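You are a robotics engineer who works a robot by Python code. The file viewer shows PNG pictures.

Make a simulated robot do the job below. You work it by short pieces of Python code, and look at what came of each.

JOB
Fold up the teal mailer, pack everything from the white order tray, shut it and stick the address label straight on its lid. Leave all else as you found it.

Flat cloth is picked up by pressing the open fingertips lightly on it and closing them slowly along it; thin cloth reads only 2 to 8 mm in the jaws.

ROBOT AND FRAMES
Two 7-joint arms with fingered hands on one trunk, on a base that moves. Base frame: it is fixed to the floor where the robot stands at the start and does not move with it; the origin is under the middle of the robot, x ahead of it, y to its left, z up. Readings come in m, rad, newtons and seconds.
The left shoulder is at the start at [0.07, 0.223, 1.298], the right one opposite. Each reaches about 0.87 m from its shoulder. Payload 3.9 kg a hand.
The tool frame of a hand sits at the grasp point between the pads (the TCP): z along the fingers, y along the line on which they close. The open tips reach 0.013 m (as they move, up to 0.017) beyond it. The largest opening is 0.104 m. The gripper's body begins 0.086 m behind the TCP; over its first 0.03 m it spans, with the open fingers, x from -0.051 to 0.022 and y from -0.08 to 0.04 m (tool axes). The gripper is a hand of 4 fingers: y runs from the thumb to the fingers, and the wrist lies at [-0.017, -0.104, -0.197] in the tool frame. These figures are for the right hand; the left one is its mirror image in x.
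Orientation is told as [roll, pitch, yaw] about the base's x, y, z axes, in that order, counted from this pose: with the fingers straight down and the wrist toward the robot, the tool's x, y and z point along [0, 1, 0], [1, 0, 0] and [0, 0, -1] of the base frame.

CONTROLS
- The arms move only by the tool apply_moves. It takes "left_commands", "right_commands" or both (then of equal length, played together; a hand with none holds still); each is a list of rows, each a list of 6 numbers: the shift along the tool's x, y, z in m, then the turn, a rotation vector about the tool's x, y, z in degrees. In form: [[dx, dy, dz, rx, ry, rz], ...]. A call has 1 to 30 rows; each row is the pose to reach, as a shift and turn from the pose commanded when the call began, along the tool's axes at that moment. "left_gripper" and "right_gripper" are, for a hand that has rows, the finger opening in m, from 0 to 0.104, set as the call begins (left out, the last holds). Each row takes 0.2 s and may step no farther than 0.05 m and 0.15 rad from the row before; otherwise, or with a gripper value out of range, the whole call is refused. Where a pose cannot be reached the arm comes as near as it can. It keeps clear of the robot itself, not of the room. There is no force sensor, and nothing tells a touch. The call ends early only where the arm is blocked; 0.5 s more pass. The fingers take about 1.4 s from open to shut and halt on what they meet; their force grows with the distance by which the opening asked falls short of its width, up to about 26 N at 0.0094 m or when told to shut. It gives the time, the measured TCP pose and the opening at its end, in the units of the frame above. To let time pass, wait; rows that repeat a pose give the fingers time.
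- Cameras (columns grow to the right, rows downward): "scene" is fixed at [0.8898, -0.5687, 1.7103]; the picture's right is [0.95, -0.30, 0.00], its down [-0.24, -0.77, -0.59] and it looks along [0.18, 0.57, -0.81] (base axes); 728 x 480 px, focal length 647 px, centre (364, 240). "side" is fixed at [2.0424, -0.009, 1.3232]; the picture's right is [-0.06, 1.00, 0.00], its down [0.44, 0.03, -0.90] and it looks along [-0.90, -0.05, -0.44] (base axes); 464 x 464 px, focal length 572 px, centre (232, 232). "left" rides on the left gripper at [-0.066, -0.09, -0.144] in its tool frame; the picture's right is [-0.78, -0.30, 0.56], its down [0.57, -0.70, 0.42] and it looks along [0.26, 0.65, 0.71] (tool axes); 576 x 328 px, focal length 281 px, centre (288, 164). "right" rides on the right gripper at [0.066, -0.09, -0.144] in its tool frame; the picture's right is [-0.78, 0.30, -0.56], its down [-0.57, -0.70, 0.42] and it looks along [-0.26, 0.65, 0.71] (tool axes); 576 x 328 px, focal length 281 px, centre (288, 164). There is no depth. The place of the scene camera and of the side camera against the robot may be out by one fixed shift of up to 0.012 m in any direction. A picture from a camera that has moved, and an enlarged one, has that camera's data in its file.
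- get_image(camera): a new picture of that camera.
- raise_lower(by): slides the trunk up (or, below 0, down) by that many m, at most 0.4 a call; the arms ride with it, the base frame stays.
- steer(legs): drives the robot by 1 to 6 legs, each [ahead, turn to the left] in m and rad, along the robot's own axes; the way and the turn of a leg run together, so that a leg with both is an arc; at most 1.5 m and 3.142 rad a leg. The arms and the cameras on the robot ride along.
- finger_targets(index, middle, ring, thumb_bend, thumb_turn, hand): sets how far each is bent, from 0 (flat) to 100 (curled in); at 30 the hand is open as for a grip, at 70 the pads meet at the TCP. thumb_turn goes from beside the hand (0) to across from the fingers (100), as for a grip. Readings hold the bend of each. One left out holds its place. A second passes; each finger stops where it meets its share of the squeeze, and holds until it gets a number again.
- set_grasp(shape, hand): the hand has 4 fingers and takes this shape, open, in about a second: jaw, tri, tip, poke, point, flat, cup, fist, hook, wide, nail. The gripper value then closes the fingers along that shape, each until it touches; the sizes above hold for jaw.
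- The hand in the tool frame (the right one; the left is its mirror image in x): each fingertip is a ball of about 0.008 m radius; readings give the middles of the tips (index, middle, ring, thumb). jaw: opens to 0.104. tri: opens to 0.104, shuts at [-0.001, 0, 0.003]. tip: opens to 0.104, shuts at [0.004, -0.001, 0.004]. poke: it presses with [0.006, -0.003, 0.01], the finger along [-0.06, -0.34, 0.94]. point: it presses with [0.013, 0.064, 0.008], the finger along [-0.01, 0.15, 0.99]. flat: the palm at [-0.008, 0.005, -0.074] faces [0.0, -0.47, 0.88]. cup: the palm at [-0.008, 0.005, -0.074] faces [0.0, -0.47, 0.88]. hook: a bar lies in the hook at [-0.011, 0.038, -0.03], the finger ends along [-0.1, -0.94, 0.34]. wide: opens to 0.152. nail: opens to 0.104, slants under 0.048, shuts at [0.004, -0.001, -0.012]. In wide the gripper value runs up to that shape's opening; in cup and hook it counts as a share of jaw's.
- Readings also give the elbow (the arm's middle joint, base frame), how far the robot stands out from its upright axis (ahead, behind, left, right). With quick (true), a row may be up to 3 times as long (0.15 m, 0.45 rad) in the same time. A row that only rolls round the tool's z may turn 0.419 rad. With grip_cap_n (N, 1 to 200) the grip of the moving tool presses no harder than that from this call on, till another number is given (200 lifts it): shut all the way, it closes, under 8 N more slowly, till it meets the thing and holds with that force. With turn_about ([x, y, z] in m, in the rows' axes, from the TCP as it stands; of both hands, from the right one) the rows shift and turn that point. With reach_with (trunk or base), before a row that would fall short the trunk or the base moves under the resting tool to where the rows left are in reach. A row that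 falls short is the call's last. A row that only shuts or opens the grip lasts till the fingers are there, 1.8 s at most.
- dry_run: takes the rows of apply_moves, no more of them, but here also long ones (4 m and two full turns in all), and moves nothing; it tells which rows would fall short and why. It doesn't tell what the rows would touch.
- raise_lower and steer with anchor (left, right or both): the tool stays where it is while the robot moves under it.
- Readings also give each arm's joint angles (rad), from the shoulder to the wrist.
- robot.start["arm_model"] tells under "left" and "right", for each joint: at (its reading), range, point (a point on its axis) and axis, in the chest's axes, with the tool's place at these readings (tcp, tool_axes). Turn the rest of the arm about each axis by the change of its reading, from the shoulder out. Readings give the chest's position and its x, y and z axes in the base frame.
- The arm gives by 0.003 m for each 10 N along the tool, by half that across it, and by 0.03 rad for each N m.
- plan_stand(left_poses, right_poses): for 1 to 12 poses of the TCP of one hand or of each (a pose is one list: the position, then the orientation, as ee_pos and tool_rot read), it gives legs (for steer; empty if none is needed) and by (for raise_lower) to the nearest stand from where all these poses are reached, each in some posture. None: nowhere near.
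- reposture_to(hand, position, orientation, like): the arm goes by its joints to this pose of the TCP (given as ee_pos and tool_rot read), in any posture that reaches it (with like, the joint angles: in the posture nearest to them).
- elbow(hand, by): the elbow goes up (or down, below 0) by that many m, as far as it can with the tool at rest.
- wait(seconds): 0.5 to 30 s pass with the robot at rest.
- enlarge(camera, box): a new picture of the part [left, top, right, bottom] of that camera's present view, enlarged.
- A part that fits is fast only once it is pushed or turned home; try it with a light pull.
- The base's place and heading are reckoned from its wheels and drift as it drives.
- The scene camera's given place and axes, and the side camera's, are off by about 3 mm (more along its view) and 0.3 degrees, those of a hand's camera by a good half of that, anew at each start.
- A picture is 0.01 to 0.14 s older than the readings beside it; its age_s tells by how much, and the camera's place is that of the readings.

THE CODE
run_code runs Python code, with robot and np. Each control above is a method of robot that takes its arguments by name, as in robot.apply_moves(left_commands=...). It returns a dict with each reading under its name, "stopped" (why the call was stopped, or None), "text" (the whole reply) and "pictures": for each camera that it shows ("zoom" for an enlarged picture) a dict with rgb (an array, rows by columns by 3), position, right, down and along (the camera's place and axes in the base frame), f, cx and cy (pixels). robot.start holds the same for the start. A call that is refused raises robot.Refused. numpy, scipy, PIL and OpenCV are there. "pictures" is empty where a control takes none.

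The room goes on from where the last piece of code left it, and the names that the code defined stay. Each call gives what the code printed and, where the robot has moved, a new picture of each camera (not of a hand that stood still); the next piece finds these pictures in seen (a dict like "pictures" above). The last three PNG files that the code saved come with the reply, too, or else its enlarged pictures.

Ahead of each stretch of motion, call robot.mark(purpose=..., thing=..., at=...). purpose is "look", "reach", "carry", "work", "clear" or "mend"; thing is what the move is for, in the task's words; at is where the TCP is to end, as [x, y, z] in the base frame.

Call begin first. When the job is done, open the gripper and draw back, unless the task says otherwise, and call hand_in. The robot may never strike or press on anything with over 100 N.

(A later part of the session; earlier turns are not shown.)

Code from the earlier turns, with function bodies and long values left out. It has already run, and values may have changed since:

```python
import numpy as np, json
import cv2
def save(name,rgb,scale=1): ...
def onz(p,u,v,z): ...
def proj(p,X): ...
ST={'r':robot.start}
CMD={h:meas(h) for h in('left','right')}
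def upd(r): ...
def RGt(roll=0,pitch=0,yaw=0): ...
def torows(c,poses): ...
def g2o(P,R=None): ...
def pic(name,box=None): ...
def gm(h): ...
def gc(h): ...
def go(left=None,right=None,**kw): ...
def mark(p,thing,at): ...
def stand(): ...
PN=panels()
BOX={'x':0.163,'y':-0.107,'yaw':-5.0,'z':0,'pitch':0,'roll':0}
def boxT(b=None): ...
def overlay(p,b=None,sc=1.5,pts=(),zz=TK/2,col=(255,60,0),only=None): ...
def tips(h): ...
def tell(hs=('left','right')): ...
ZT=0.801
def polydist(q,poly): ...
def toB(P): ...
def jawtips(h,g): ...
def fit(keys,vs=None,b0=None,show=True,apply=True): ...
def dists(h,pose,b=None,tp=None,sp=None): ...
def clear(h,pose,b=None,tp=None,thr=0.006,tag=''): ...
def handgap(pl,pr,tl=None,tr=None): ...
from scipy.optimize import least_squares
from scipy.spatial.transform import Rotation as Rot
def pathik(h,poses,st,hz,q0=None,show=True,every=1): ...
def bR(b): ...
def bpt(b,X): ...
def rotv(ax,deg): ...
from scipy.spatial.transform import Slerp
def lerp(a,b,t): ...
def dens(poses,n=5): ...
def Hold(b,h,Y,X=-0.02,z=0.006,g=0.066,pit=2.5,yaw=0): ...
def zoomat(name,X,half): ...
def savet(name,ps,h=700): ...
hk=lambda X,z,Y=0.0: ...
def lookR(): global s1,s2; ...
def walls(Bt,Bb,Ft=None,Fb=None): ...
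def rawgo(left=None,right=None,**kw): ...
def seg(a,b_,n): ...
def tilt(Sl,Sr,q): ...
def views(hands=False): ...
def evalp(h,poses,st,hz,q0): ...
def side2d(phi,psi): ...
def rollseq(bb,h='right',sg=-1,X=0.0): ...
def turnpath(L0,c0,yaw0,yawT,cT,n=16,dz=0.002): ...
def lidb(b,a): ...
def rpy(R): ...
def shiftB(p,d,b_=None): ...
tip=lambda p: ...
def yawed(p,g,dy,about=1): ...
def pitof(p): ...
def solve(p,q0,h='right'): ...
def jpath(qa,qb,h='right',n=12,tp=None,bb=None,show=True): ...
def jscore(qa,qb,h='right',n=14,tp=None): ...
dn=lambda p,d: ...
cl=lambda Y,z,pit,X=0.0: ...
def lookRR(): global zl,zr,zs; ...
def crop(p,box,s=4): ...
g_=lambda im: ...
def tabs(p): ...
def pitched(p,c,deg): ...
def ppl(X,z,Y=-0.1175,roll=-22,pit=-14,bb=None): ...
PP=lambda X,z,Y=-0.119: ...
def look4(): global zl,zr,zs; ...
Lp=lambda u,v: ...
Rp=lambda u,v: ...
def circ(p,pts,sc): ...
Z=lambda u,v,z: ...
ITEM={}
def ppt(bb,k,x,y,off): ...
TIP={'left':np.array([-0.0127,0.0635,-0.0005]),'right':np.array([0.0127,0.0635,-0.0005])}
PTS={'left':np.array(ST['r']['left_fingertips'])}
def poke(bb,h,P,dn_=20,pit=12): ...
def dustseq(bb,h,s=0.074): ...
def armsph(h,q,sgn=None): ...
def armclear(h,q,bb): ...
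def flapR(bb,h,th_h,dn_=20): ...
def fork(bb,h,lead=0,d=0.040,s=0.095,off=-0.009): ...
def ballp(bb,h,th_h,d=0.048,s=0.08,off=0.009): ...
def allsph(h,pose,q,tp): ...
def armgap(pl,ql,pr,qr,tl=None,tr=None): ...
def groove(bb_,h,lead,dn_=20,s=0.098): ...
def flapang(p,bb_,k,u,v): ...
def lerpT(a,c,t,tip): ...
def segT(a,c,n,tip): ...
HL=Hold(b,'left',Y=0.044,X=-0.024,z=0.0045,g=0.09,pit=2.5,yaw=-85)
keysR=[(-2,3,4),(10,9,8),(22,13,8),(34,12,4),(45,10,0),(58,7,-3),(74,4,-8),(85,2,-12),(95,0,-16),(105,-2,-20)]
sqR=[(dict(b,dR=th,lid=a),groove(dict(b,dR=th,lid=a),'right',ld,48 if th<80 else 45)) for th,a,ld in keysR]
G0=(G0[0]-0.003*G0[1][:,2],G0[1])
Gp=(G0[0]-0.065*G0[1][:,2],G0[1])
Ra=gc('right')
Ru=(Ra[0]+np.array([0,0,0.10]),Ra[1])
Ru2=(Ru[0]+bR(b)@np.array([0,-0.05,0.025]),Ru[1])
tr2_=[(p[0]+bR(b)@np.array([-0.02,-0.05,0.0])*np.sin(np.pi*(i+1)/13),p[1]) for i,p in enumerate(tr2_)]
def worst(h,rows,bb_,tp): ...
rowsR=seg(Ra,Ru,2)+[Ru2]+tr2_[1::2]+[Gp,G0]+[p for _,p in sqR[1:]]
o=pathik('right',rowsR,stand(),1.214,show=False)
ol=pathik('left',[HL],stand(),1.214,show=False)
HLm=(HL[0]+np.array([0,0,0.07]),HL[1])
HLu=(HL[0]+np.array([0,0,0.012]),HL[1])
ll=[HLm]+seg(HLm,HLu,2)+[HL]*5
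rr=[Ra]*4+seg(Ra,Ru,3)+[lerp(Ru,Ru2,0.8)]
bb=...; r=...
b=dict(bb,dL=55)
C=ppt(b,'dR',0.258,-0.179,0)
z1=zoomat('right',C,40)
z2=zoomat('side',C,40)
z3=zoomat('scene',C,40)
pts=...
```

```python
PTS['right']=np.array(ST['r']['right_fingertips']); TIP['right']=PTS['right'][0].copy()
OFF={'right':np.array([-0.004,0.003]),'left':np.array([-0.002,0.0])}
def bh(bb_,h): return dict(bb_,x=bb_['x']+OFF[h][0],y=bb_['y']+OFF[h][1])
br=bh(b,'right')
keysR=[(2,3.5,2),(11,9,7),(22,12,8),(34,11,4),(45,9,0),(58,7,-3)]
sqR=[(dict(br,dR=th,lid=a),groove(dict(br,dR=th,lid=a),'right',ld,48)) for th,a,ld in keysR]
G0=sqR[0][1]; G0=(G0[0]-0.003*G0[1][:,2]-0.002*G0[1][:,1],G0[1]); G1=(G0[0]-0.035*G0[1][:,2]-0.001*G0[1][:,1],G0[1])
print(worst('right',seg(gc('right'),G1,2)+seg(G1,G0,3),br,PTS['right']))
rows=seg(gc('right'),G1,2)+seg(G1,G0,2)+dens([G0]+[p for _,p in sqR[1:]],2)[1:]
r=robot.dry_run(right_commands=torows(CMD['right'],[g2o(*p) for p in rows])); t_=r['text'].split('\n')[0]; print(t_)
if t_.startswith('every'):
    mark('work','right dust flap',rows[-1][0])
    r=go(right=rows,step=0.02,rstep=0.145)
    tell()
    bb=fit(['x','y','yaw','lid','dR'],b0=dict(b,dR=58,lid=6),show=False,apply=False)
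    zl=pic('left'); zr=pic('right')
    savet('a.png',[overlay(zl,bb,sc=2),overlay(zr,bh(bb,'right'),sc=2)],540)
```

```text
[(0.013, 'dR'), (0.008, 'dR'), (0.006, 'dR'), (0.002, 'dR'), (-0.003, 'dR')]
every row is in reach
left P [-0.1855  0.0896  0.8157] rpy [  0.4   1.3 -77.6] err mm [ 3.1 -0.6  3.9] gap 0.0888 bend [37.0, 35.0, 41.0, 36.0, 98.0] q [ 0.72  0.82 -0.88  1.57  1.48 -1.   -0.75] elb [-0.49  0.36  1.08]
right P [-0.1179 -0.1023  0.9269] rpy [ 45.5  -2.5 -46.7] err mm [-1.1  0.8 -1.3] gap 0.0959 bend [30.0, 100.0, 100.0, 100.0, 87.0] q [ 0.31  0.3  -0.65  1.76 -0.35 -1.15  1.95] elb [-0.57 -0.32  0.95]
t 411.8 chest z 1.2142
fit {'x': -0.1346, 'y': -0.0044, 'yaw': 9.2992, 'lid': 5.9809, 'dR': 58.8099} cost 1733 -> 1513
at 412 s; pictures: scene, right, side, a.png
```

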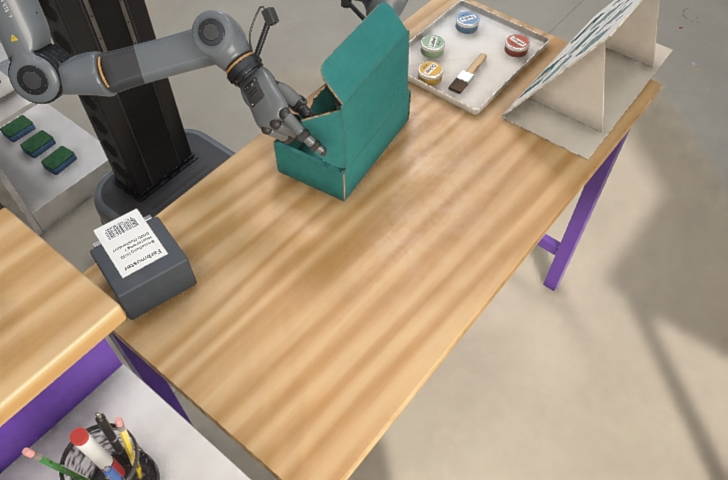

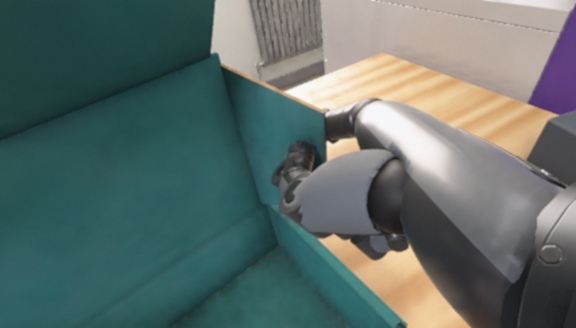

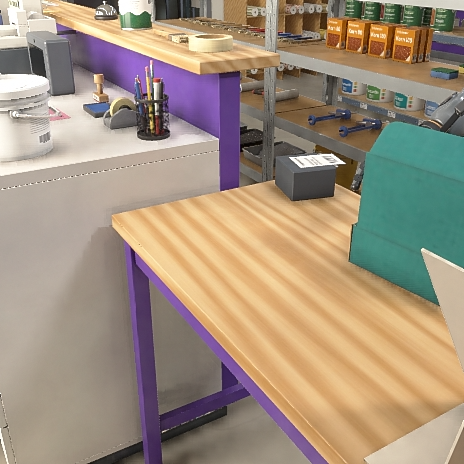

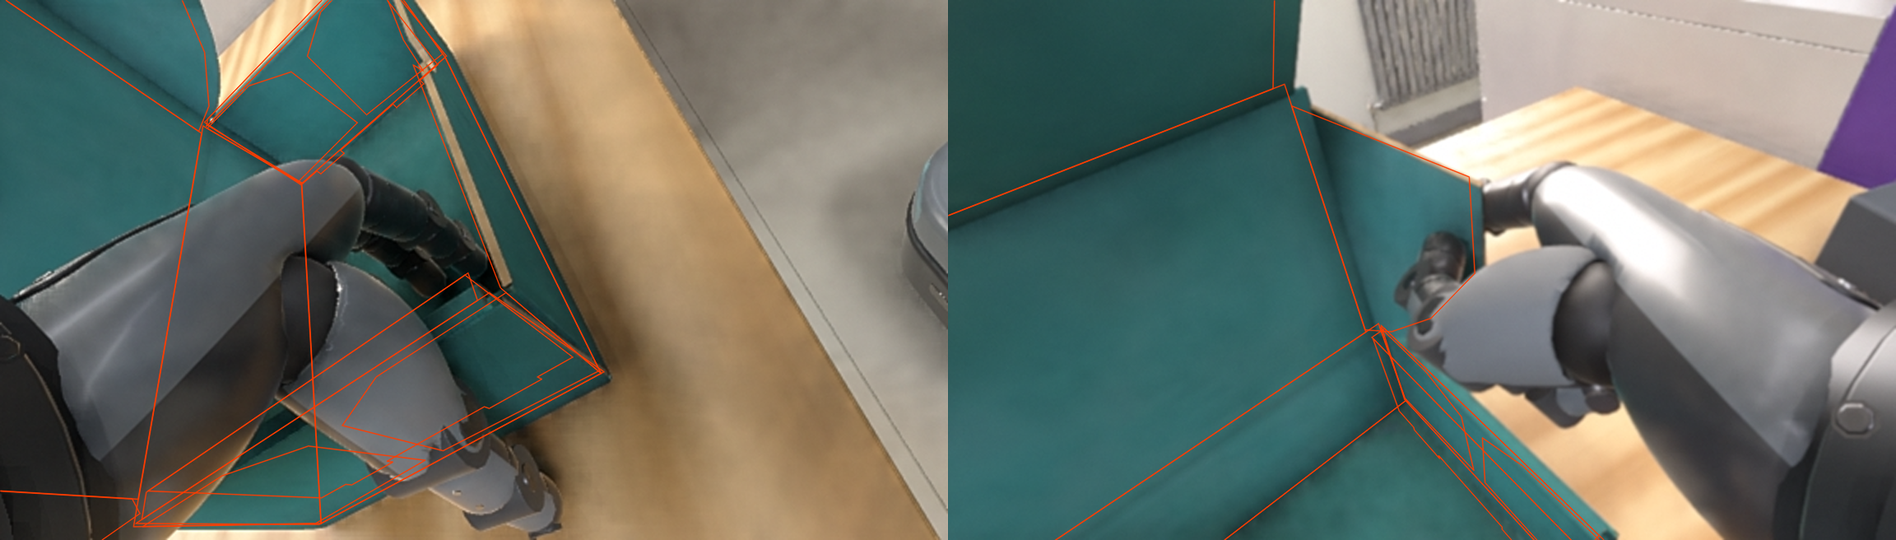

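```python
b=dict(bb); BOX.update(b); OFF['right']=np.array([-0.003,0.0]); br=bh(b,'right')
qL=np.array(ST['r']['left_joint angles'])
for kk in ([(72,3,-8),(84,-1,-14),(95,-6,-20),(102,-13,-24)],[(72,3,-9),(84,-1,-16),(95,-5,-22),(102,-11,-28)]):
  for DN in (45,36):
    sq=[(dict(br,dR=th,lid=a),groove(dict(br,dR=th,lid=a),'right',ld,48+(DN-48)*min(1,(i+1)/3))) for i,(th,a,ld) in enumerate(kk)]
    o=pathik('right',dens([gc('right')]+[p for _,p in sq],2),stand(),1.214,show=False)
    print(DN,[armgap(gm('left'),qL,p,q[0])[0] for (_,p),q in zip(sq,o[2::2])],np.round(o[-1][0],2),end=' '); clear('right',sq[-1][1],sq[-1][0],tp=PTS['right'],thr=0.004)
```

```text
45 [0.106, 0.069, 0.032, 0.003] [ 0.72 -0.04 -0.6   1.3  -0.34 -1.68  2.08]  right dR/idx1:-4 dR/idx2:0 dR/idx3:-1 dR/idxT:-3
36 [0.112, 0.08, 0.047, 0.013] [ 0.64 -0.03 -0.62  1.35 -0.44 -1.56  2.18]  right dR/idx1:-3 dR/idx2:-1 dR/idx3:-3 dR/idxT:-5
45 [0.11, 0.075, 0.041, 0.019] [ 0.66 -0.01 -0.62  1.4  -0.33 -1.63  2.05]  right dR/idx1:-4 dR/idx2:-2 dR/idx3:-3 dR/idxT:-6
36 [0.115, 0.086, 0.056, 0.03] [ 0.58  0.   -0.63  1.44 -0.43 -1.5   2.15]  right dR/idx1:-3 dR/idx2:-3 dR/idx3:-5 dR/idxT:-8
at 412 s; pictures: none, as the robot has not moved
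```

```python
rows1=[p for _,p in sq]
rel=[groove(dict(br,dR=th,lid=a),'right',ld,d_) for th,a,ld,d_ in ((90,-6,-20,39),(72,-3,-12,44),(54,-1,-7,48))]
out1=(rel[-1][0]-0.06*rel[-1][1][:,2]+bR(b)@np.array([-0.012,0,-0.004]),rel[-1][1])
b2=dict(br,dR=56,lid=-1)
def clapR(bb_,h,th_h=5,dn_=28):
    return flapR(dict(bb_,lid=0),h,th_h,dn_)
def clapP(bb_,h,d=0.047,s=0.09,off=0.009,R=None):
    sg=1 if h=='left' else -1; k='dL' if sg==1 else 'dR'; R=clapR(bb_,h) if R is None else R
    return (ppt(bb_,k,0.148+s,sg*(0.113+d),off)-R@PTS[h][0],R)
Rw=clapP(b2,'right',d=0.06,off=0.055)
tail=seg(rel[-1],out1,2)+segT(out1,Rw,6,TIP['right'])
print(worst('right',tail,b2,PTS['right']))
r=robot.dry_run(right_commands=torows(CMD['right'],[g2o(*p) for p in dens([gc('right')]+rows1,2)[1:]+dens(rows1[-1:]+rel,2)[1:]+tail])); t_=r['text'].split('\n')[0]; print(t_)
if t_.startswith('every'):
    mark('work','right dust flap',rows1[-1][0])
    r=go(right=rows1,step=0.014,rstep=0.12)
    tell(['right']); z0=zoomat('scene',bpt(b,[0.03,-0.08,0.14]),70); bx_=fit(['x','y','yaw','lid','dR'],b0=dict(b,dR=108,lid=-10),show=False,apply=False)
    if not r.get('stopped'):
        mark('clear','right dust flap',Rw[0])
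        r=go(right=rel+tail,step=0.035,rstep=0.145)
    tell()
    bb=fit(['x','y','yaw','lid','dR','tuck'],b0=dict(b,dR=56,lid=-2),show=False,apply=False)
    zl=pic('left'); zr=pic('right')
    savet('a.png',[overlay(z0,bx_,sc=1),overlay(zr,bh(bb,'right'),sc=2)],600)
```

```text
[(0.008, 'dR'), (0.016, 'dR'), (0.018, 'dR'), (0.022, 'dR'), (0.027, 'dR'), (0.033, 'dR'), (0.039, 'dR'), (0.045, 'dR')]
every row is in reach
right P [-0.0871 -0.0487  0.9472] rpy [ 40.5   4.1 -65.3] err mm [ 0.4 -1.4 -0.8] gap 0.0 bend [27.0, 100.0, 100.0, 99.0, 87.0] q [ 0.69  0.18 -0.81  1.48 -0.21 -1.56  2.32] elb [-0.48 -0.26  1.  ]
t 413.3 chest z 1.2146
fit {'x': -0.1303, 'y': -0.0031, 'yaw': 10.3759, 'lid': -7.0271, 'dR': 102.8685} cost 2846 -> 1192
left P [-0.1843  0.0908  0.816 ] rpy [  0.6   1.3 -77.3] err mm [4.2 0.6 4.2] gap 0.0886 bend [37.0, 35.0, 41.0, 36.0, 98.0] q [ 0.72  0.82 -0.88  1.57  1.47 -1.   -0.75] elb [-0.49  0.35  1.08]
right P [-0.1054 -0.1951  0.9612] rpy [62.   2.8  4.4] err mm [ 1.  -0.5 -0.1] gap 0.0 bend [29.0, 100.0, 100.0, 99.0, 87.0] q [ 0.5   0.85 -0.41  1.55  1.72 -0.77  0.46] elb [-0.54 -0.46  1.06]
t 416.1 chest z 1.2142
fit {'x': -0.1306, 'y': -0.0033, 'yaw': 9.5059, 'lid': -1.6049, 'dR': 49.7056, 'tuck': 37.7116} cost 2777 -> 1326
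at 416 s; pictures: scene, right, side, a.png
```

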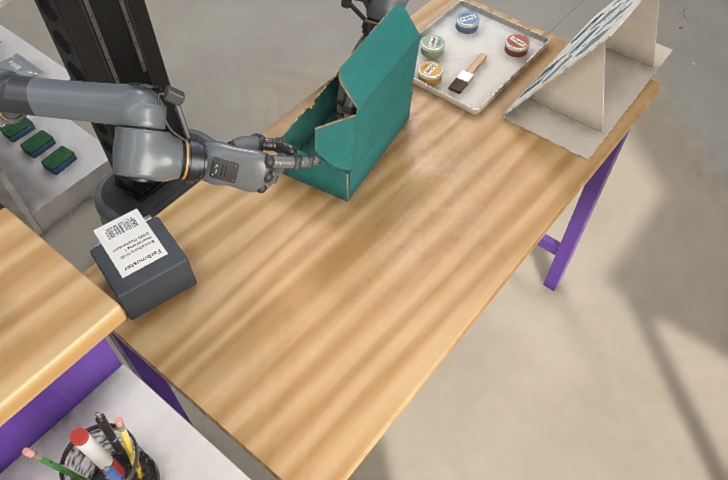

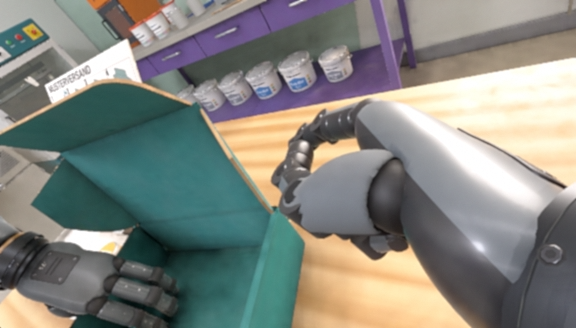

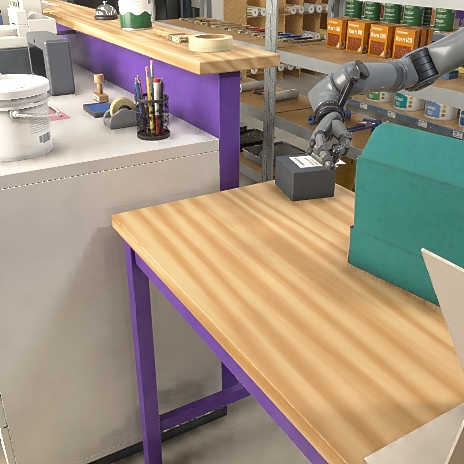

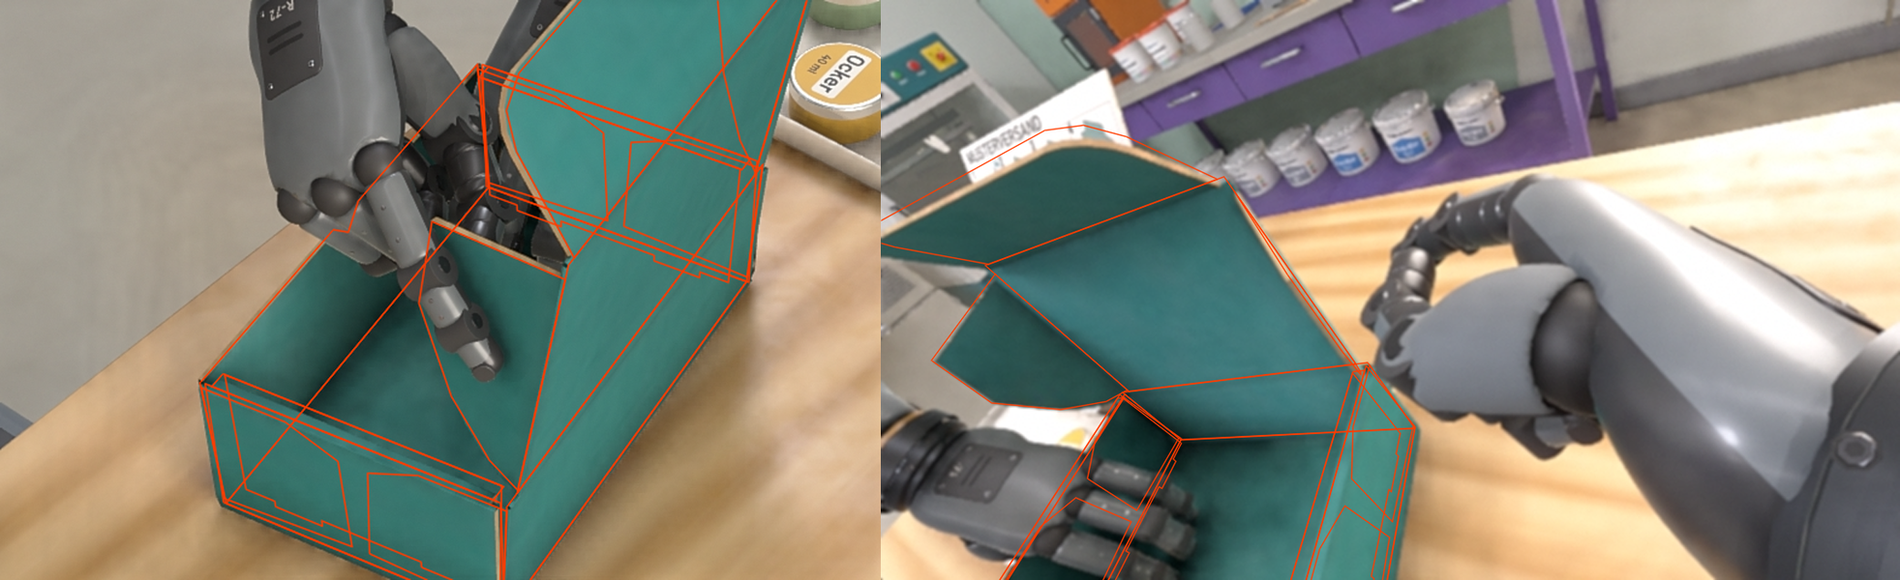

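```python
b=dict(bb,tuck=41,dL=55); BOX.update(b)
La=gc('left'); Lu=(La[0]+np.array([-0.004,0,0.105]),La[1])
def tinR(yaw,roll=0,pit=0): return RGt(0,pit,yaw)@rotv([0,1,0],roll)
print(np.round(tinR(-90,10)[:,2],3))
Hv=(np.array([ITEM['Ocker'][0]-0.08,ITEM['Ocker'][1],0.905]),tinR(-20,0))
m=lerp(Lu,Hv,0.45); m=(m[0]+np.array([-0.025,0,0.012]),m[1])
rows=seg(La,Lu,3)+seg(Lu,m,4)+seg(m,Hv,5)
print(worst('left',rows,b,jawtips('left',0.09)))
o=pathik('left',rows,stand(),1.214,show=False); print([armclear('left',q,b) for q,e,m_ in o[::3]])
```

```text
[ 0.174  0.    -0.985]
[(0.012, 'F'), (0.014, 'F'), (0.031, 'F'), (0.034, 'F'), (0.031, 'sL'), (0.028, 'sL'), (0.021, 'dL'), (0.021, 'dL'), (0.025, 'dL'), (0.04, 'dL'), (0.055, 'dL'), (0.058, 'tray')]
[('dL', 0, 0.049), ('tuck', 0, 0.114), ('dL', 0, 0.174), ('dL', 0, 0.196)]
at 416 s; pictures: none, as the robot has not moved
```

```python
Hv=(np.array([ITEM['Ocker'][0]-0.004,ITEM['Ocker'][1]+0.003,0.895]),tinR(-20,6))
m=(np.array([-0.205,0.185,0.925]),lerp(Lu,Hv,0.5)[1]); m2=(np.array([-0.17,0.25,0.915]),lerp(Lu,Hv,0.85)[1])
rows=seg(La,Lu,3)+seg(Lu,m,4)+seg(m,m2,3)+seg(m2,Hv,2)
w_=worst('left',rows,b,jawtips('left',0.09)); print(w_)
if min(w[0] for w in w_)>0.01:
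    mark('reach','ochre tin',[*ITEM['Ocker'][:2],0.824])
    r=rawgo(left=rows)
    r=upd(robot.set_grasp(shape='tri',hand='left'))
    r=upd(robot.steer(legs=[[0.08,0.0]],anchor='both'))
    print(r['text'][:150]); print(stand()); tell(); print(np.round(ST['r']['left_fingertips'],4))
    bF=fit(['x','y','yaw'],show=False)
    zl=pic('left'); zr=pic('right')
    pts=[(ITEM[k],0.0005,(255,0,255)) for k in ITEM]
    savet('a.png',[circ(zl,pts,2),overlay(zr,bF,sc=2)],540)
```

```text
[(0.012, 'F'), (0.014, 'F'), (0.031, 'F'), (0.037, 'F'), (0.028, 'sL'), (0.012, 'dL'), (0.01, 'dL'), (0.013, 'dL'), (0.029, 'dL'), (0.049, 'dL'), (0.057, 'tray'), (0.048, 'tray')]
at 416 s; pictures: none, as the robot has not moved
```

```python
m=(np.array([-0.225,0.19,0.925]),lerp(Lu,Hv,0.5)[1]); m2=(np.array([-0.178,0.255,0.915]),lerp(Lu,Hv,0.85)[1])
rows=seg(La,Lu,3)+seg(Lu,m,4)+seg(m,m2,3)+seg(m2,Hv,2)
w_=worst('left',rows,b,jawtips('left',0.09)); print(w_)
if min(w[0] for w in w_)>0.01:
    mark('reach','ochre tin',[*ITEM['Ocker'][:2],0.824])
    r=rawgo(left=rows)
    r=upd(robot.set_grasp(shape='tri',hand='left'))
    r=upd(robot.steer(legs=[[0.08,0.0]],anchor='both'))
    print(r['text'][:150]); print(stand()); tell(); print(np.round(ST['r']['left_fingertips'],4))
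    bF=fit(['x','y','yaw'],show=False)
    zl=pic('left'); zr=pic('right')
    pts=[(ITEM[k],0.0005,(255,0,255)) for k in ITEM]
    savet('a.png',[circ(zl,pts,2),overlay(zr,bF,sc=2)],540)
```

```text
[(0.012, 'F'), (0.014, 'F'), (0.031, 'F'), (0.034, 'F'), (0.027, 'sL'), (0.022, 'dL'), (0.029, 'dL'), (0.027, 'dL'), (0.04, 'dL'), (0.055, 'dL'), (0.057, 'tray'), (0.048, 'tray')]
time: 423.1
left_ee_pos: [1.38, 0.449, 0.8947]
left_tool_rot: [0.1, -0.005, -1.276]
left_finger_gap: 0.0944
left_shape: tri
left_bend: [31.0, 30.0, 95
(np.float64(-0.6808523558978908), np.float64(-0.036302160947741885), np.float64(0.25423362886863354))
left P [-0.1228  0.2638  0.8947] rpy [  5.7  -0.3 -20.1] err mm [ 0.5  1.  -0.3] gap 0.0944 bend [31.0, 30.0, 95.0, 36.0, 98.0] q [ 0.32  1.3  -0.64  2.04  0.8  -0.85  0.5 ] elb [-0.53  0.45  1.13]
right P [-0.1064 -0.1955  0.9604] rpy [61.6  3.2  4.4] err mm [-0.  -0.9 -0.9] gap 0.0 bend [29.0, 100.0, 100.0, 99.0, 87.0] q [ 0.23  1.   -0.34  1.9   1.67 -0.67  0.58] elb [-0.53 -0.49  1.06]
t 423.1 chest z 1.2148
[[-0.0123  0.0592  0.0036]
 [ 0.0106  0.0596  0.004 ]
 [ 0.0299 -0.0075 -0.0541]
 [ 0.0001 -0.0604  0.0008]]
fit {'x': -0.1306, 'y': -0.0037, 'yaw': 9.6489} cost 1487 -> 1417
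at 426 s; pictures: scene, left, side, a.png
```

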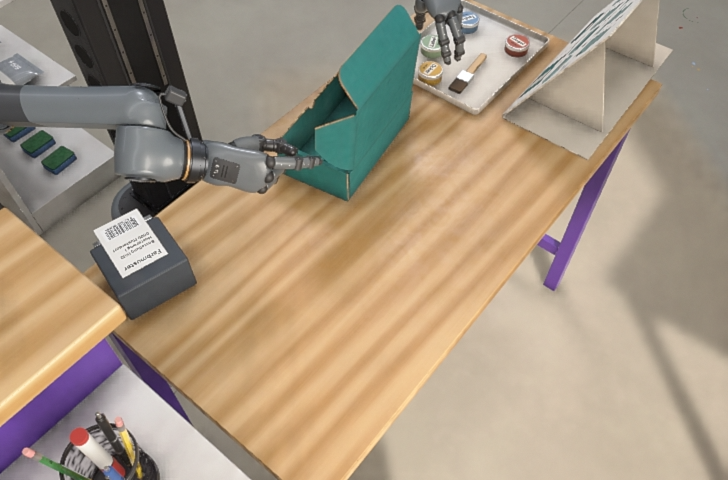

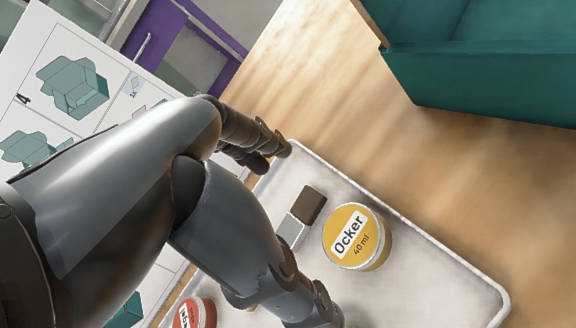

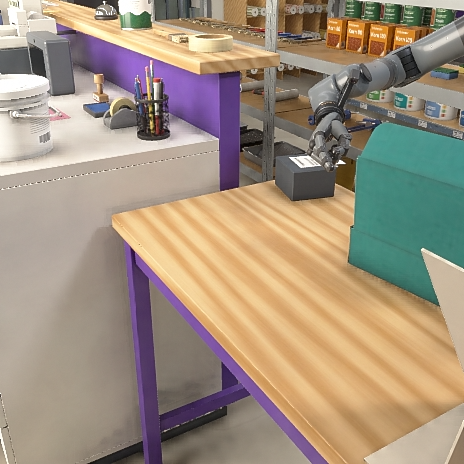

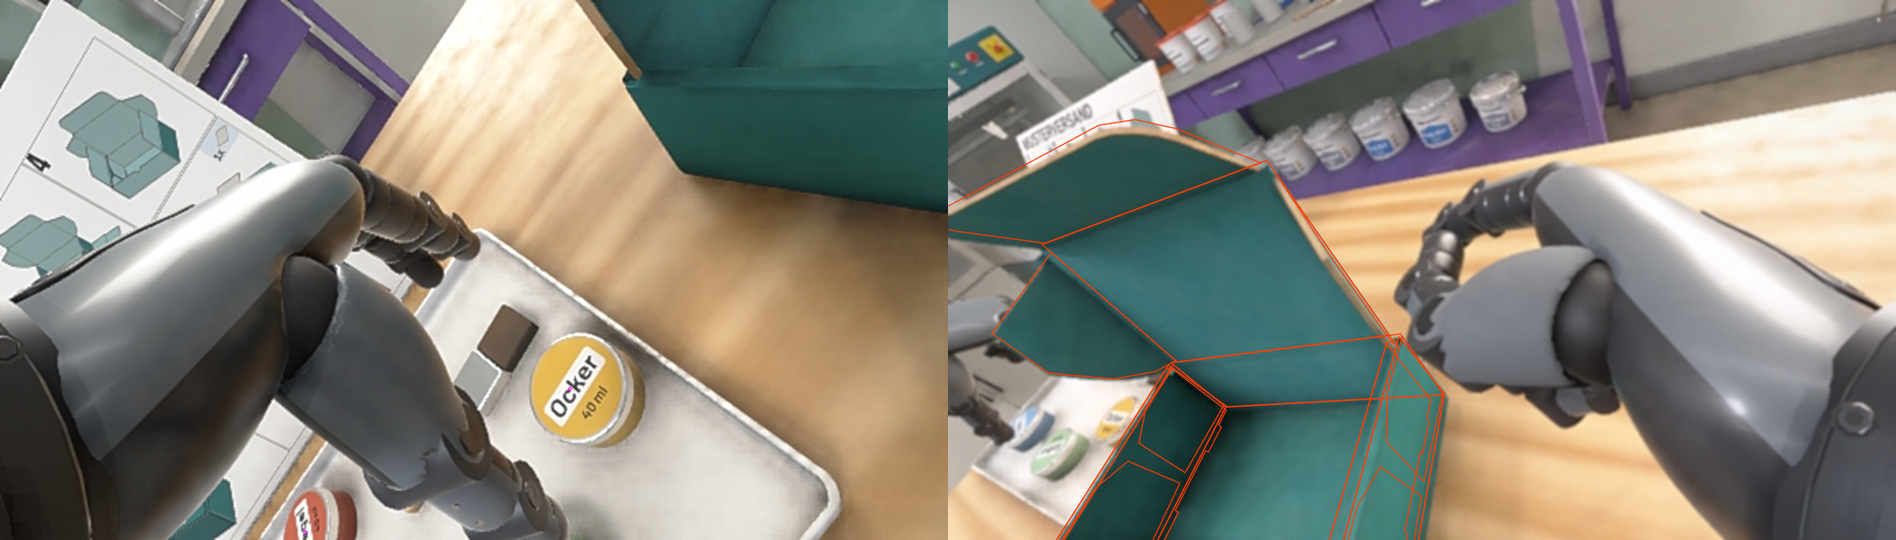

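```python
HUE={'Ocker':(14,28,90),'Salbei':(40,75,35),'Taube':(98,115,60),'Ziegel':(-6,8,90)}
def disc(p,name,Xp,z,show=False):
    hsv=cv2.cvtColor(np.ascontiguousarray(p['rgb']).astype(np.uint8),cv2.COLOR_RGB2HSV).astype(int); lo,hi,sm=HUE[name]
    H=hsv[...,0].copy(); H[H>150]-=180
    m=((H>=lo)&(H<=hi)&(hsv[...,1]>sm)&(hsv[...,2]>70)).astype(np.uint8)
    m=cv2.morphologyEx(m,cv2.MORPH_OPEN,np.ones((3,3),np.uint8))
    n,lab,stt,cen=cv2.connectedComponentsWithStats(m,connectivity=4); c=proj(p,Xp); rp=0.0265*p['f']/((Xp-p['position'])@p['along'])
    best=max((i for i in range(1,n) if np.linalg.norm(cen[i]-c)<0.75*rp),key=lambda i:stt[i,4])
    cs=max(cv2.findContours((lab==best).astype(np.uint8),cv2.RETR_EXTERNAL,cv2.CHAIN_APPROX_NONE)[0],key=len)[:,0,:]+0.5
    Q=np.array([onz(p,u,v,z)[:2] for u,v in cs[::2]])
    s=least_squares(lambda x:np.linalg.norm(Q-x[:2],axis=1)-x[2],[*Q.mean(0),0.024],loss='cauchy',f_scale=0.0004)
    return s.x,float(np.median(np.abs(s.fun)))
zt=pic('scene',[395,0,555,120]); zo=zoomat('left',ITEM['Ocker'],60)
for z in (0.824,0.828,0.832): print(z,disc(zt,'Ocker',ITEM['Ocker'],z),disc(zo,'Ocker',ITEM['Ocker'],z))
PTRI=np.array(ST['r']['left_fingertips'])
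def tritips(g):
    t=jawtips('left',g); t[:,2]+=0.005*np.sin(np.pi*g/0.104); t[2]=PTRI[2]; return t
b=dict(BOX)
for (X,Y) in ((0.020,-0.040),(0.020,0.047),(-0.036,-0.040),(-0.036,0.047)):
  for yaw,roll in ((-85,6),(-75,6),(-80,12)):
    p=(bpt(b,[X,Y,0.024]),bR(b)@tinR(yaw,roll)); pu=(p[0]+np.array([0,0,0.06]),p[1])
    o=pathik('left',[pu,p],stand(),1.214,show=False)
    print(X,Y,yaw,roll,[armclear('left',q,b) for q,e,m in o],worst('left',[pu],b,tritips(0.066)),end=' '); clear('left',p,b,tp=tritips(0.066),thr=0.007)
```

```text
0.824 (array([-0.1215,  0.2634,  0.0233]), 0.0001943325393624646) (array([-0.1183,  0.258 ,  0.0244]), 6.960787749792086e-05)
0.828 (array([-0.1188,  0.2592,  0.0232]), 0.0001934672741167459) (array([-0.1205,  0.2572,  0.0239]), 6.829221167589314e-05)
0.832 (array([-0.1162,  0.2549,  0.0231]), 0.00019260218186878224) (array([-0.1227,  0.2565,  0.0234]), 6.697518585660131e-05)
0.02 -0.04 -85 6 [('tuck', 0, -0.007), ('tuck', 0, 0.013)] [(-0.007, 'tuck')]  left base/idxT:4 base/midT:6 base/thT:7
0.02 -0.04 -75 6 [('tuck', 0, 0.01), ('tuck', 0, 0.027)] [(0.009, 'tuck')]  left base/idxT:4 base/midT:6 base/thT:7
0.02 -0.04 -80 12 [('tuck', 0, 0.022), ('tuck', 0, 0.038)] [(0.02, 'lid')]  left base/idxT:3 base/midT:7 base/thT:7 table/idxT:6
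0.02 0.047 -85 6 [('tuck', 0, 0.018), ('dL', 0, -0.009)] [(0.008, 'tuck')]  left base/idxT:4 base/midT:6 base/thT:7 dL/wrist:-15
0.02 0.047 -75 6 [('tuck', 0, 0.029), ('dL', 0, 0.004)] [(0.014, 'lid')]  left base/idxT:4 base/midT:6 base/thT:7 dL/wrist:-2
0.02 0.047 -80 12 [('tuck', 0, 0.037), ('dL', 0, 0.013)] [(0.016, 'iL')]  left base/idxT:3 base/midT:7 base/thT:7 table/idxT:6
-0.036 -0.04 -85 6 [('tuck', 0, 0.048), ('tuck', 0, 0.06)] [(0.018, 'iR')]  left base/idxT:4 base/midT:6 base/thT:7
-0.036 -0.04 -75 6 [('tuck', 0, 0.066), ('tuck', 0, 0.076)] [(0.021, 'iR')]  left base/idxT:4 base/midT:6 base/thT:7
-0.036 -0.04 -80 12 [('tuck', 0, 0.077), ('tuck', 0, 0.087)] [(0.02, 'iR')]  left base/idxT:3 base/midT:7 base/thT:7 table/idxT:6
-0.036 0.047 -85 6 [('tuck', 0, 0.063), ('dL', 0, 0.038)] [(0.015, 'iL')]  left base/idxT:4 base/midT:6 base/thT:7
-0.036 0.047 -75 6 [('tuck', 0, 0.078), ('dL', 0, 0.054)] [(0.016, 'iL')]  left base/idxT:4 base/midT:6 base/thT:7
-0.036 0.047 -80 12 [('tuck', 0, 0.088), ('dL', 0, 0.065)] [(0.016, 'iL')]  left base/idxT:3 base/midT:7 base/thT:7 F/th1:7 table/idxT:6
at 428 s; pictures: 1044_zoom.png, 1046_zoom.png
```

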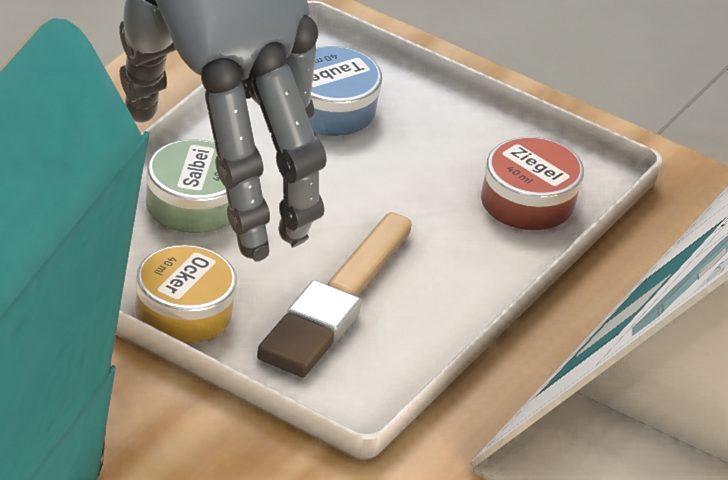

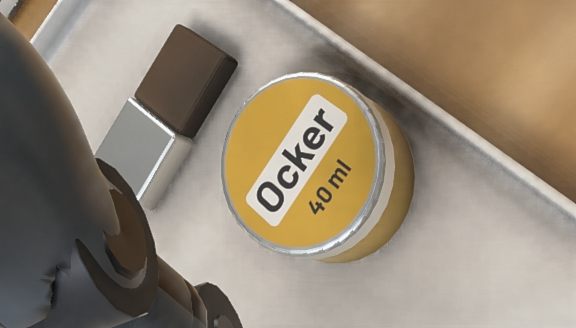

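```python
ZTIN=0.830
for k in ITEM:
    try:
        x,e=disc(zt,k,ITEM[k],ZTIN); print(k,np.round(x,4),round(e,5))
        if e<0.0004 and abs(x[2]-0.0232)<0.001: ITEM[k]=np.array([x[0],x[1],ZTIN])
    except Exception as ex: print(k,ex)
def loc(name):
    z=zoomat('left',ITEM[name]+np.array([-0.004,0,0]),60); x,e=disc(z,name,ITEM[name]+np.array([-0.004,0,0]),ZTIN); print(name,'hand cam',np.round(x,4),round(e,5)); return x,e,z
x,e,z=loc('Ocker')
ROLL=11
Gt=(np.array([x[0],x[1],0.8258]),tinR(-18,ROLL))
Gu=(Gt[0]+np.array([0,0,0.026]),Gt[1])
mark('reach','ochre tin',Gt[0])
r=rawgo(left=seg(gc('left'),Gu,3)+seg(Gu,Gt,2),left_gripper=0.063)
tell(['left']); print(np.round(tips('left'),4),np.round(ST['r']['left_fingertips'],4))
z1=pic('left')
r=rawgo(left=[Gt],left_gripper=0.0,grip_cap_n=12)
tell(['left']); print(np.round(tips('left'),4))
savet('a.png',[z1,pic('left')],540)
save('b.png',pic('scene',[395,20,505,100])['rgb'],1.5)
```

```text
Taube [-0.1544  0.4549  0.0228] 0.00067
Salbei [-0.1512  0.3266  0.0037] 0.00069
Ziegel [-0.0225  0.4524  0.023 ] 0.0002
Ocker [-0.1175  0.257   0.0231] 0.00019
Ocker hand cam [-0.1216  0.2568  0.0237] 7e-05
left P [-0.1209  0.2585  0.8252] rpy [ 10.9  -0.2 -18.5] err mm [ 0.7  1.7 -0.6] gap 0.0617 bend [47.0, 45.0, 95.0, 46.0, 100.0] q [ 0.28  1.12 -0.74  1.93  0.48 -0.84  0.59] elb [-0.53  0.43  1.09]
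t 432.4 chest z 1.2154
[[-0.0878  0.2373  0.8199]
 [-0.079   0.2565  0.8238]
 [-0.1222  0.2791  0.884 ]
 [-0.1566  0.2716  0.8223]] [[-0.0105  0.0381  0.0035]
 [ 0.0109  0.0404  0.0037]
 [ 0.0299 -0.0075 -0.0541]
 [ 0.0005 -0.038   0.0029]]
left P [-0.1206  0.2586  0.8257] rpy [ 10.9  -0.3 -18.6] err mm [ 1.   1.8 -0.1] gap 0.0454 bend [53.0, 54.0, 96.0, 52.0, 100.0] q [ 0.28  1.12 -0.74  1.93  0.48 -0.84  0.59] elb [-0.53  0.43  1.09]
t 433.7 chest z 1.2154
[[-0.0949  0.2406  0.82  ]
 [-0.0901  0.2607  0.8239]
 [-0.1218  0.279   0.8865]
 [-0.1512  0.2698  0.8226]]
at 434 s; pictures: scene, left, side, a.png, b.png
```

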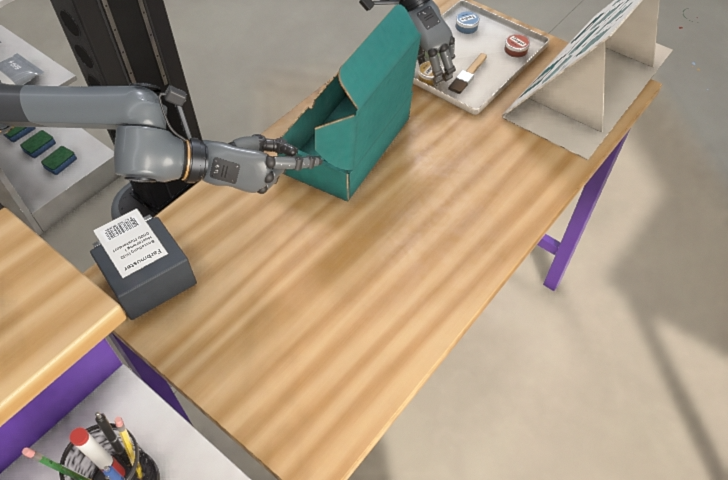

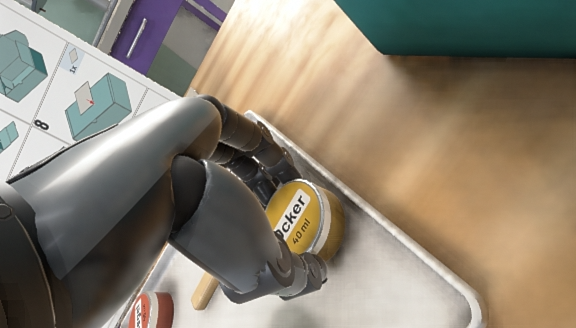

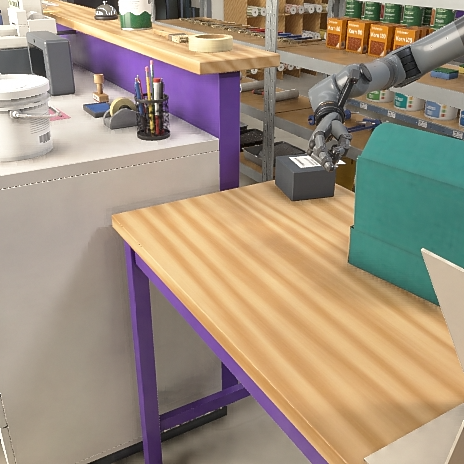

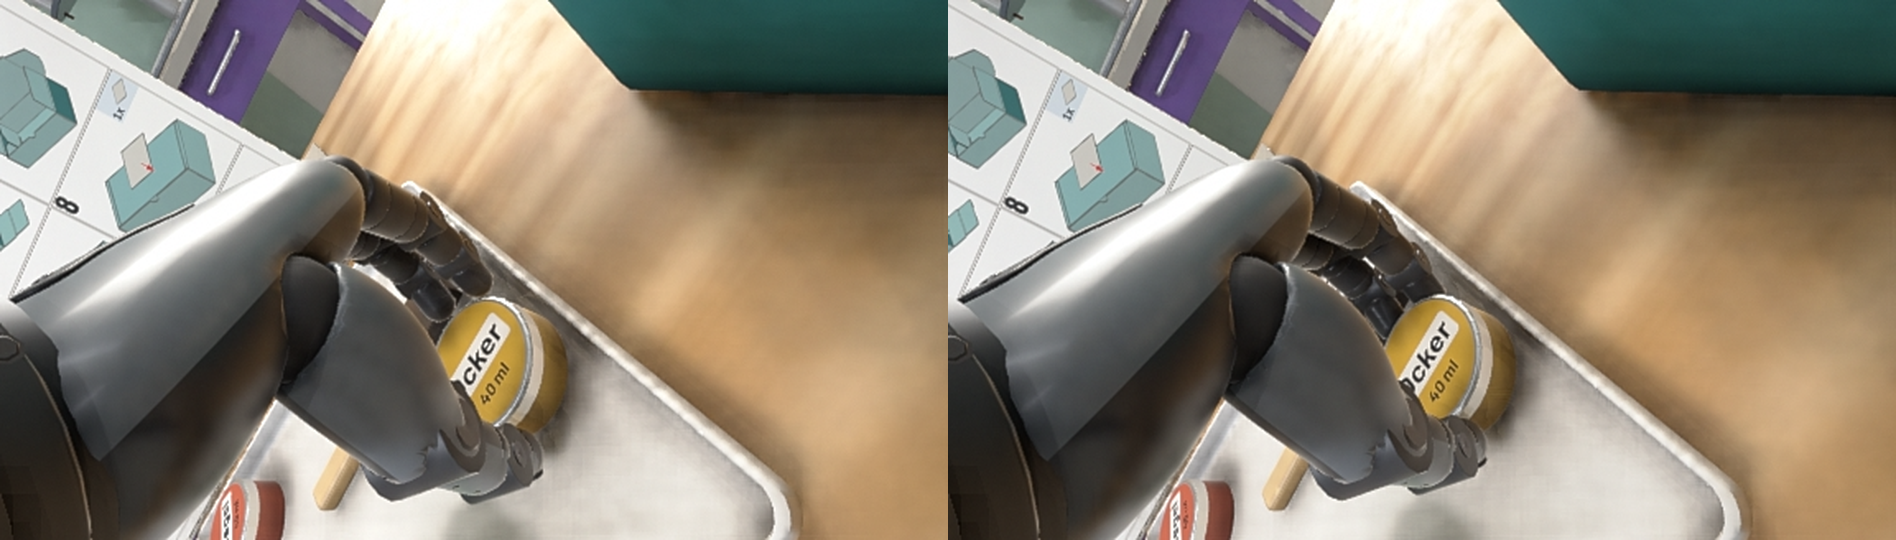

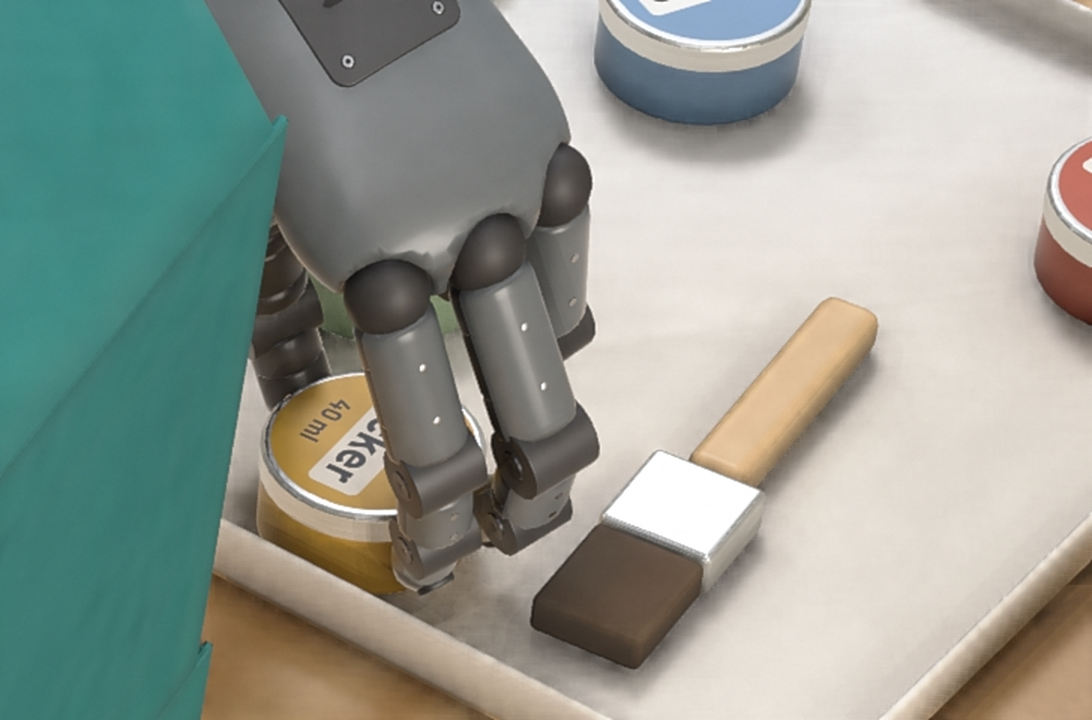

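```python
OFF['left']=np.array([-0.004,0.0]); bl=bh(BOX,'left')
def tinoff(name):
    P,R=gm('left'); z=zoomat('left',P,60); x,e=disc(z,name,np.r_[P[:2],ZTIN],ZTIN); print('in hand',np.round(x,4),round(e,5)); return R.T@(np.r_[x[:2],P[2]]-P)
def tinclear(p,off,bb_,zg):
    c=p[0]+p[1]@off; pts=[c+np.array([0.027*np.cos(a),0.027*np.sin(a),dz]) for a in np.linspace(0,2*np.pi,16,endpoint=False) for dz in (0.804-zg,0.83-zg)]
    X=np.array(pts); Tm=boxT(bb_); ds={k:polydist((X-Tm[k][:3,3])@Tm[k][:3,:3],PN[k][2])-0.0014 for k in PN if k!='base'}
    k=min(ds,key=lambda k:ds[k].min()); return round(float(ds[k].min()),3),k
def spline(keys,step=0.042,rstep=0.13):
    from scipy.interpolate import PchipInterpolator
    Ps=np.array([k[0] for k in keys]); Rs=Rot.from_matrix([k[1] for k in keys])
    d=np.maximum(np.linalg.norm(np.diff(Ps,axis=0),axis=1)/step,np.array([(Rs[i].inv()*Rs[i+1]).magnitude() for i in range(len(keys)-1)])/rstep); d=np.maximum(d,1e-3)
    s=np.r_[0,np.cumsum(d)]; n=int(np.ceil(s[-1]*1.1)); t=np.linspace(0,s[-1],n+1)[1:]; t[-1]=s[-1]
    f=PchipInterpolator(s,Ps); sl=Slerp(s,Rs)
    return [(f(u),sl(u).as_matrix()) for u in t]
def placekeys(G_,X,Y,yaw,off,zg,roll=None,dz=0.0006):
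    roll=ROLL if roll is None else roll
    R=bR(bl)@tinR(yaw,roll); Pp=bpt(bl,[X,Y,0])-R@off; Pp[2]=zg+dz
    up=(G_[0]+np.array([-0.003,0,0.055]),G_[1])
    via=(bpt(bl,[-0.058,0.165,zg-ZT+0.098]),lerp(G_,(Pp,R),0.7)[1])
    ov=bpt(bl,[min(X,0.008),Y*0.9,0])-R@off; ov[2]=zg+0.094
    dn1=Pp+bR(bl)@np.array([(min(X,0.016)-X),0,0.05]); dn2=Pp+bR(bl)@np.array([0,0,0.012])
    return [G_,up,via,(ov,R),(dn1,R),(dn2,R)],(Pp,R)
off=tinoff('Ocker'); print(np.round(off,4))
ks,Pl=placekeys(Gt,0.027,-0.042,-78,off,Gt[0][2])
rows=spline(ks)+[Pl]
o=pathik('left',rows,stand(),1.214,show=False)
for p,(q,e,m) in zip(rows,o): print(np.round(toB(p[0]),3),worst('left',[p],bl,None),tinclear(p,off,bl,Gt[0][2]),armclear('left',q,bl),handgap(p,gm('right'))[0])
```

```text
in hand [-0.1233  0.2567  0.0234] 0.00075
[-0.0026 -0.0019 -0.0005]
[0.051 0.256 0.067] [(0.019, 'tray')] (0.093, 'dL') ('dL', 0, 0.124) 0.394
[0.046 0.255 0.087] [(0.039, 'tray')] (0.086, 'dL') ('dL', 1, 0.138) 0.392
[0.027 0.246 0.1  ] [(0.044, 'dL')] (0.074, 'dL') ('dL', 0, 0.153) 0.382
[-0.     0.231  0.11 ] [(0.024, 'dL')] (0.061, 'dL') ('dL', 0, 0.166) 0.365
[-0.029  0.211  0.117] [(0.016, 'dL')] (0.057, 'dL') ('dL', 0, 0.177) 0.348
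[-0.052  0.187  0.122] [(0.034, 'dL')] (0.042, 'oL') ('dL', 0, 0.181) 0.33
[-0.062  0.163  0.123] [(0.031, 'sL')] (0.025, 'sL') ('dL', 0, 0.176) 0.307
[-0.06   0.129  0.123] [(0.033, 'sL')] (0.021, 'sL') ('dL', 0, 0.16) 0.274
[-0.049  0.086  0.122] [(0.032, 'sL')] (0.02, 'sL') ('tuck', 0, 0.13) 0.229
[-0.033  0.041  0.122] [(0.047, 'F')] (0.027, 'F') ('tuck', 0, 0.098) 0.181
[-0.016  0.     0.121] [(0.047, 'tuck')] (0.039, 'F') ('tuck', 0, 0.071) 0.137
[-0.001 -0.029  0.12 ] [(0.035, 'tuck')] (0.049, 'lid') ('tuck', 0, 0.052) 0.105
[ 0.009 -0.04   0.114] [(0.024, 'tuck')] (0.038, 'lid') ('tuck', 0, 0.038) 0.092
[ 0.016 -0.043  0.073] [(0.018, 'lid')] (0.029, 'B') ('tuck', 0, 0.021) 0.1
[ 0.026 -0.043  0.037] [(0.004, 'lid')] (0.017, 'B') ('tuck', 0, 0.021) 0.11
[ 0.026 -0.043  0.025] [(0.004, 'B')] (0.016, 'B') ('tuck', 0, 0.028) 0.115
at 434 s; pictures: 1056_zoom.png
```

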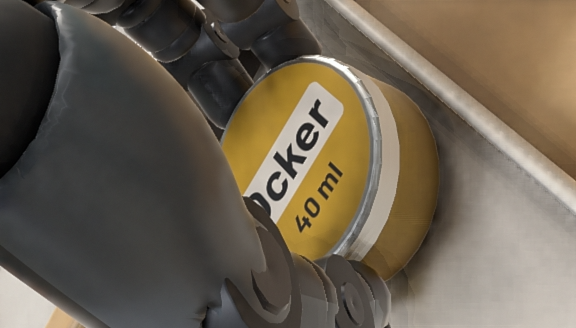

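```python
def carry(name,G_,X,Y,yaw,off):
    ks,Pl=placekeys(G_,X,Y,yaw,off,G_[0][2])
    rows=spline(ks)+[Pl]
    mark('carry',name,Pl[0])
    r=rawgo(left=rows)
    P,R=gm('left'); print('set down err',np.round((P-Pl[0])*1000,1),'gap',ST['r']['left_finger_gap'])
    return ks,Pl
ks,Pl=carry('ochre tin',Gt,0.025,-0.042,-78,off)
z1=pic('left'); z2=pic('right')
if ST['r']['left_finger_gap']>0.04 and not ST['r'].get('stopped'):
    mark('clear','ochre tin',Pl[0])
    r=rawgo(left=[Pl],left_gripper=0.061)
    tell(['left'])
savet('a.png',[z1,pic('left')],540); savet('b.png',[z2,pic('right')],540)
```

```text
set down err [0.1 0.8 3.6] gap 0.0437
left P [-0.0995 -0.041   0.8305] rpy [ 11.2  -0.2 -68.5] err mm [0.2 0.7 4.1] gap 0.0616 bend [46.0, 47.0, 96.0, 46.0, 99.0] q [ 0.78  0.64 -1.09  1.68  0.86 -0.83 -0.12] elb [-0.39  0.31  1.06]
t 438.7 chest z 1.2152
at 439 s; pictures: scene, left, side, a.png, b.png
```

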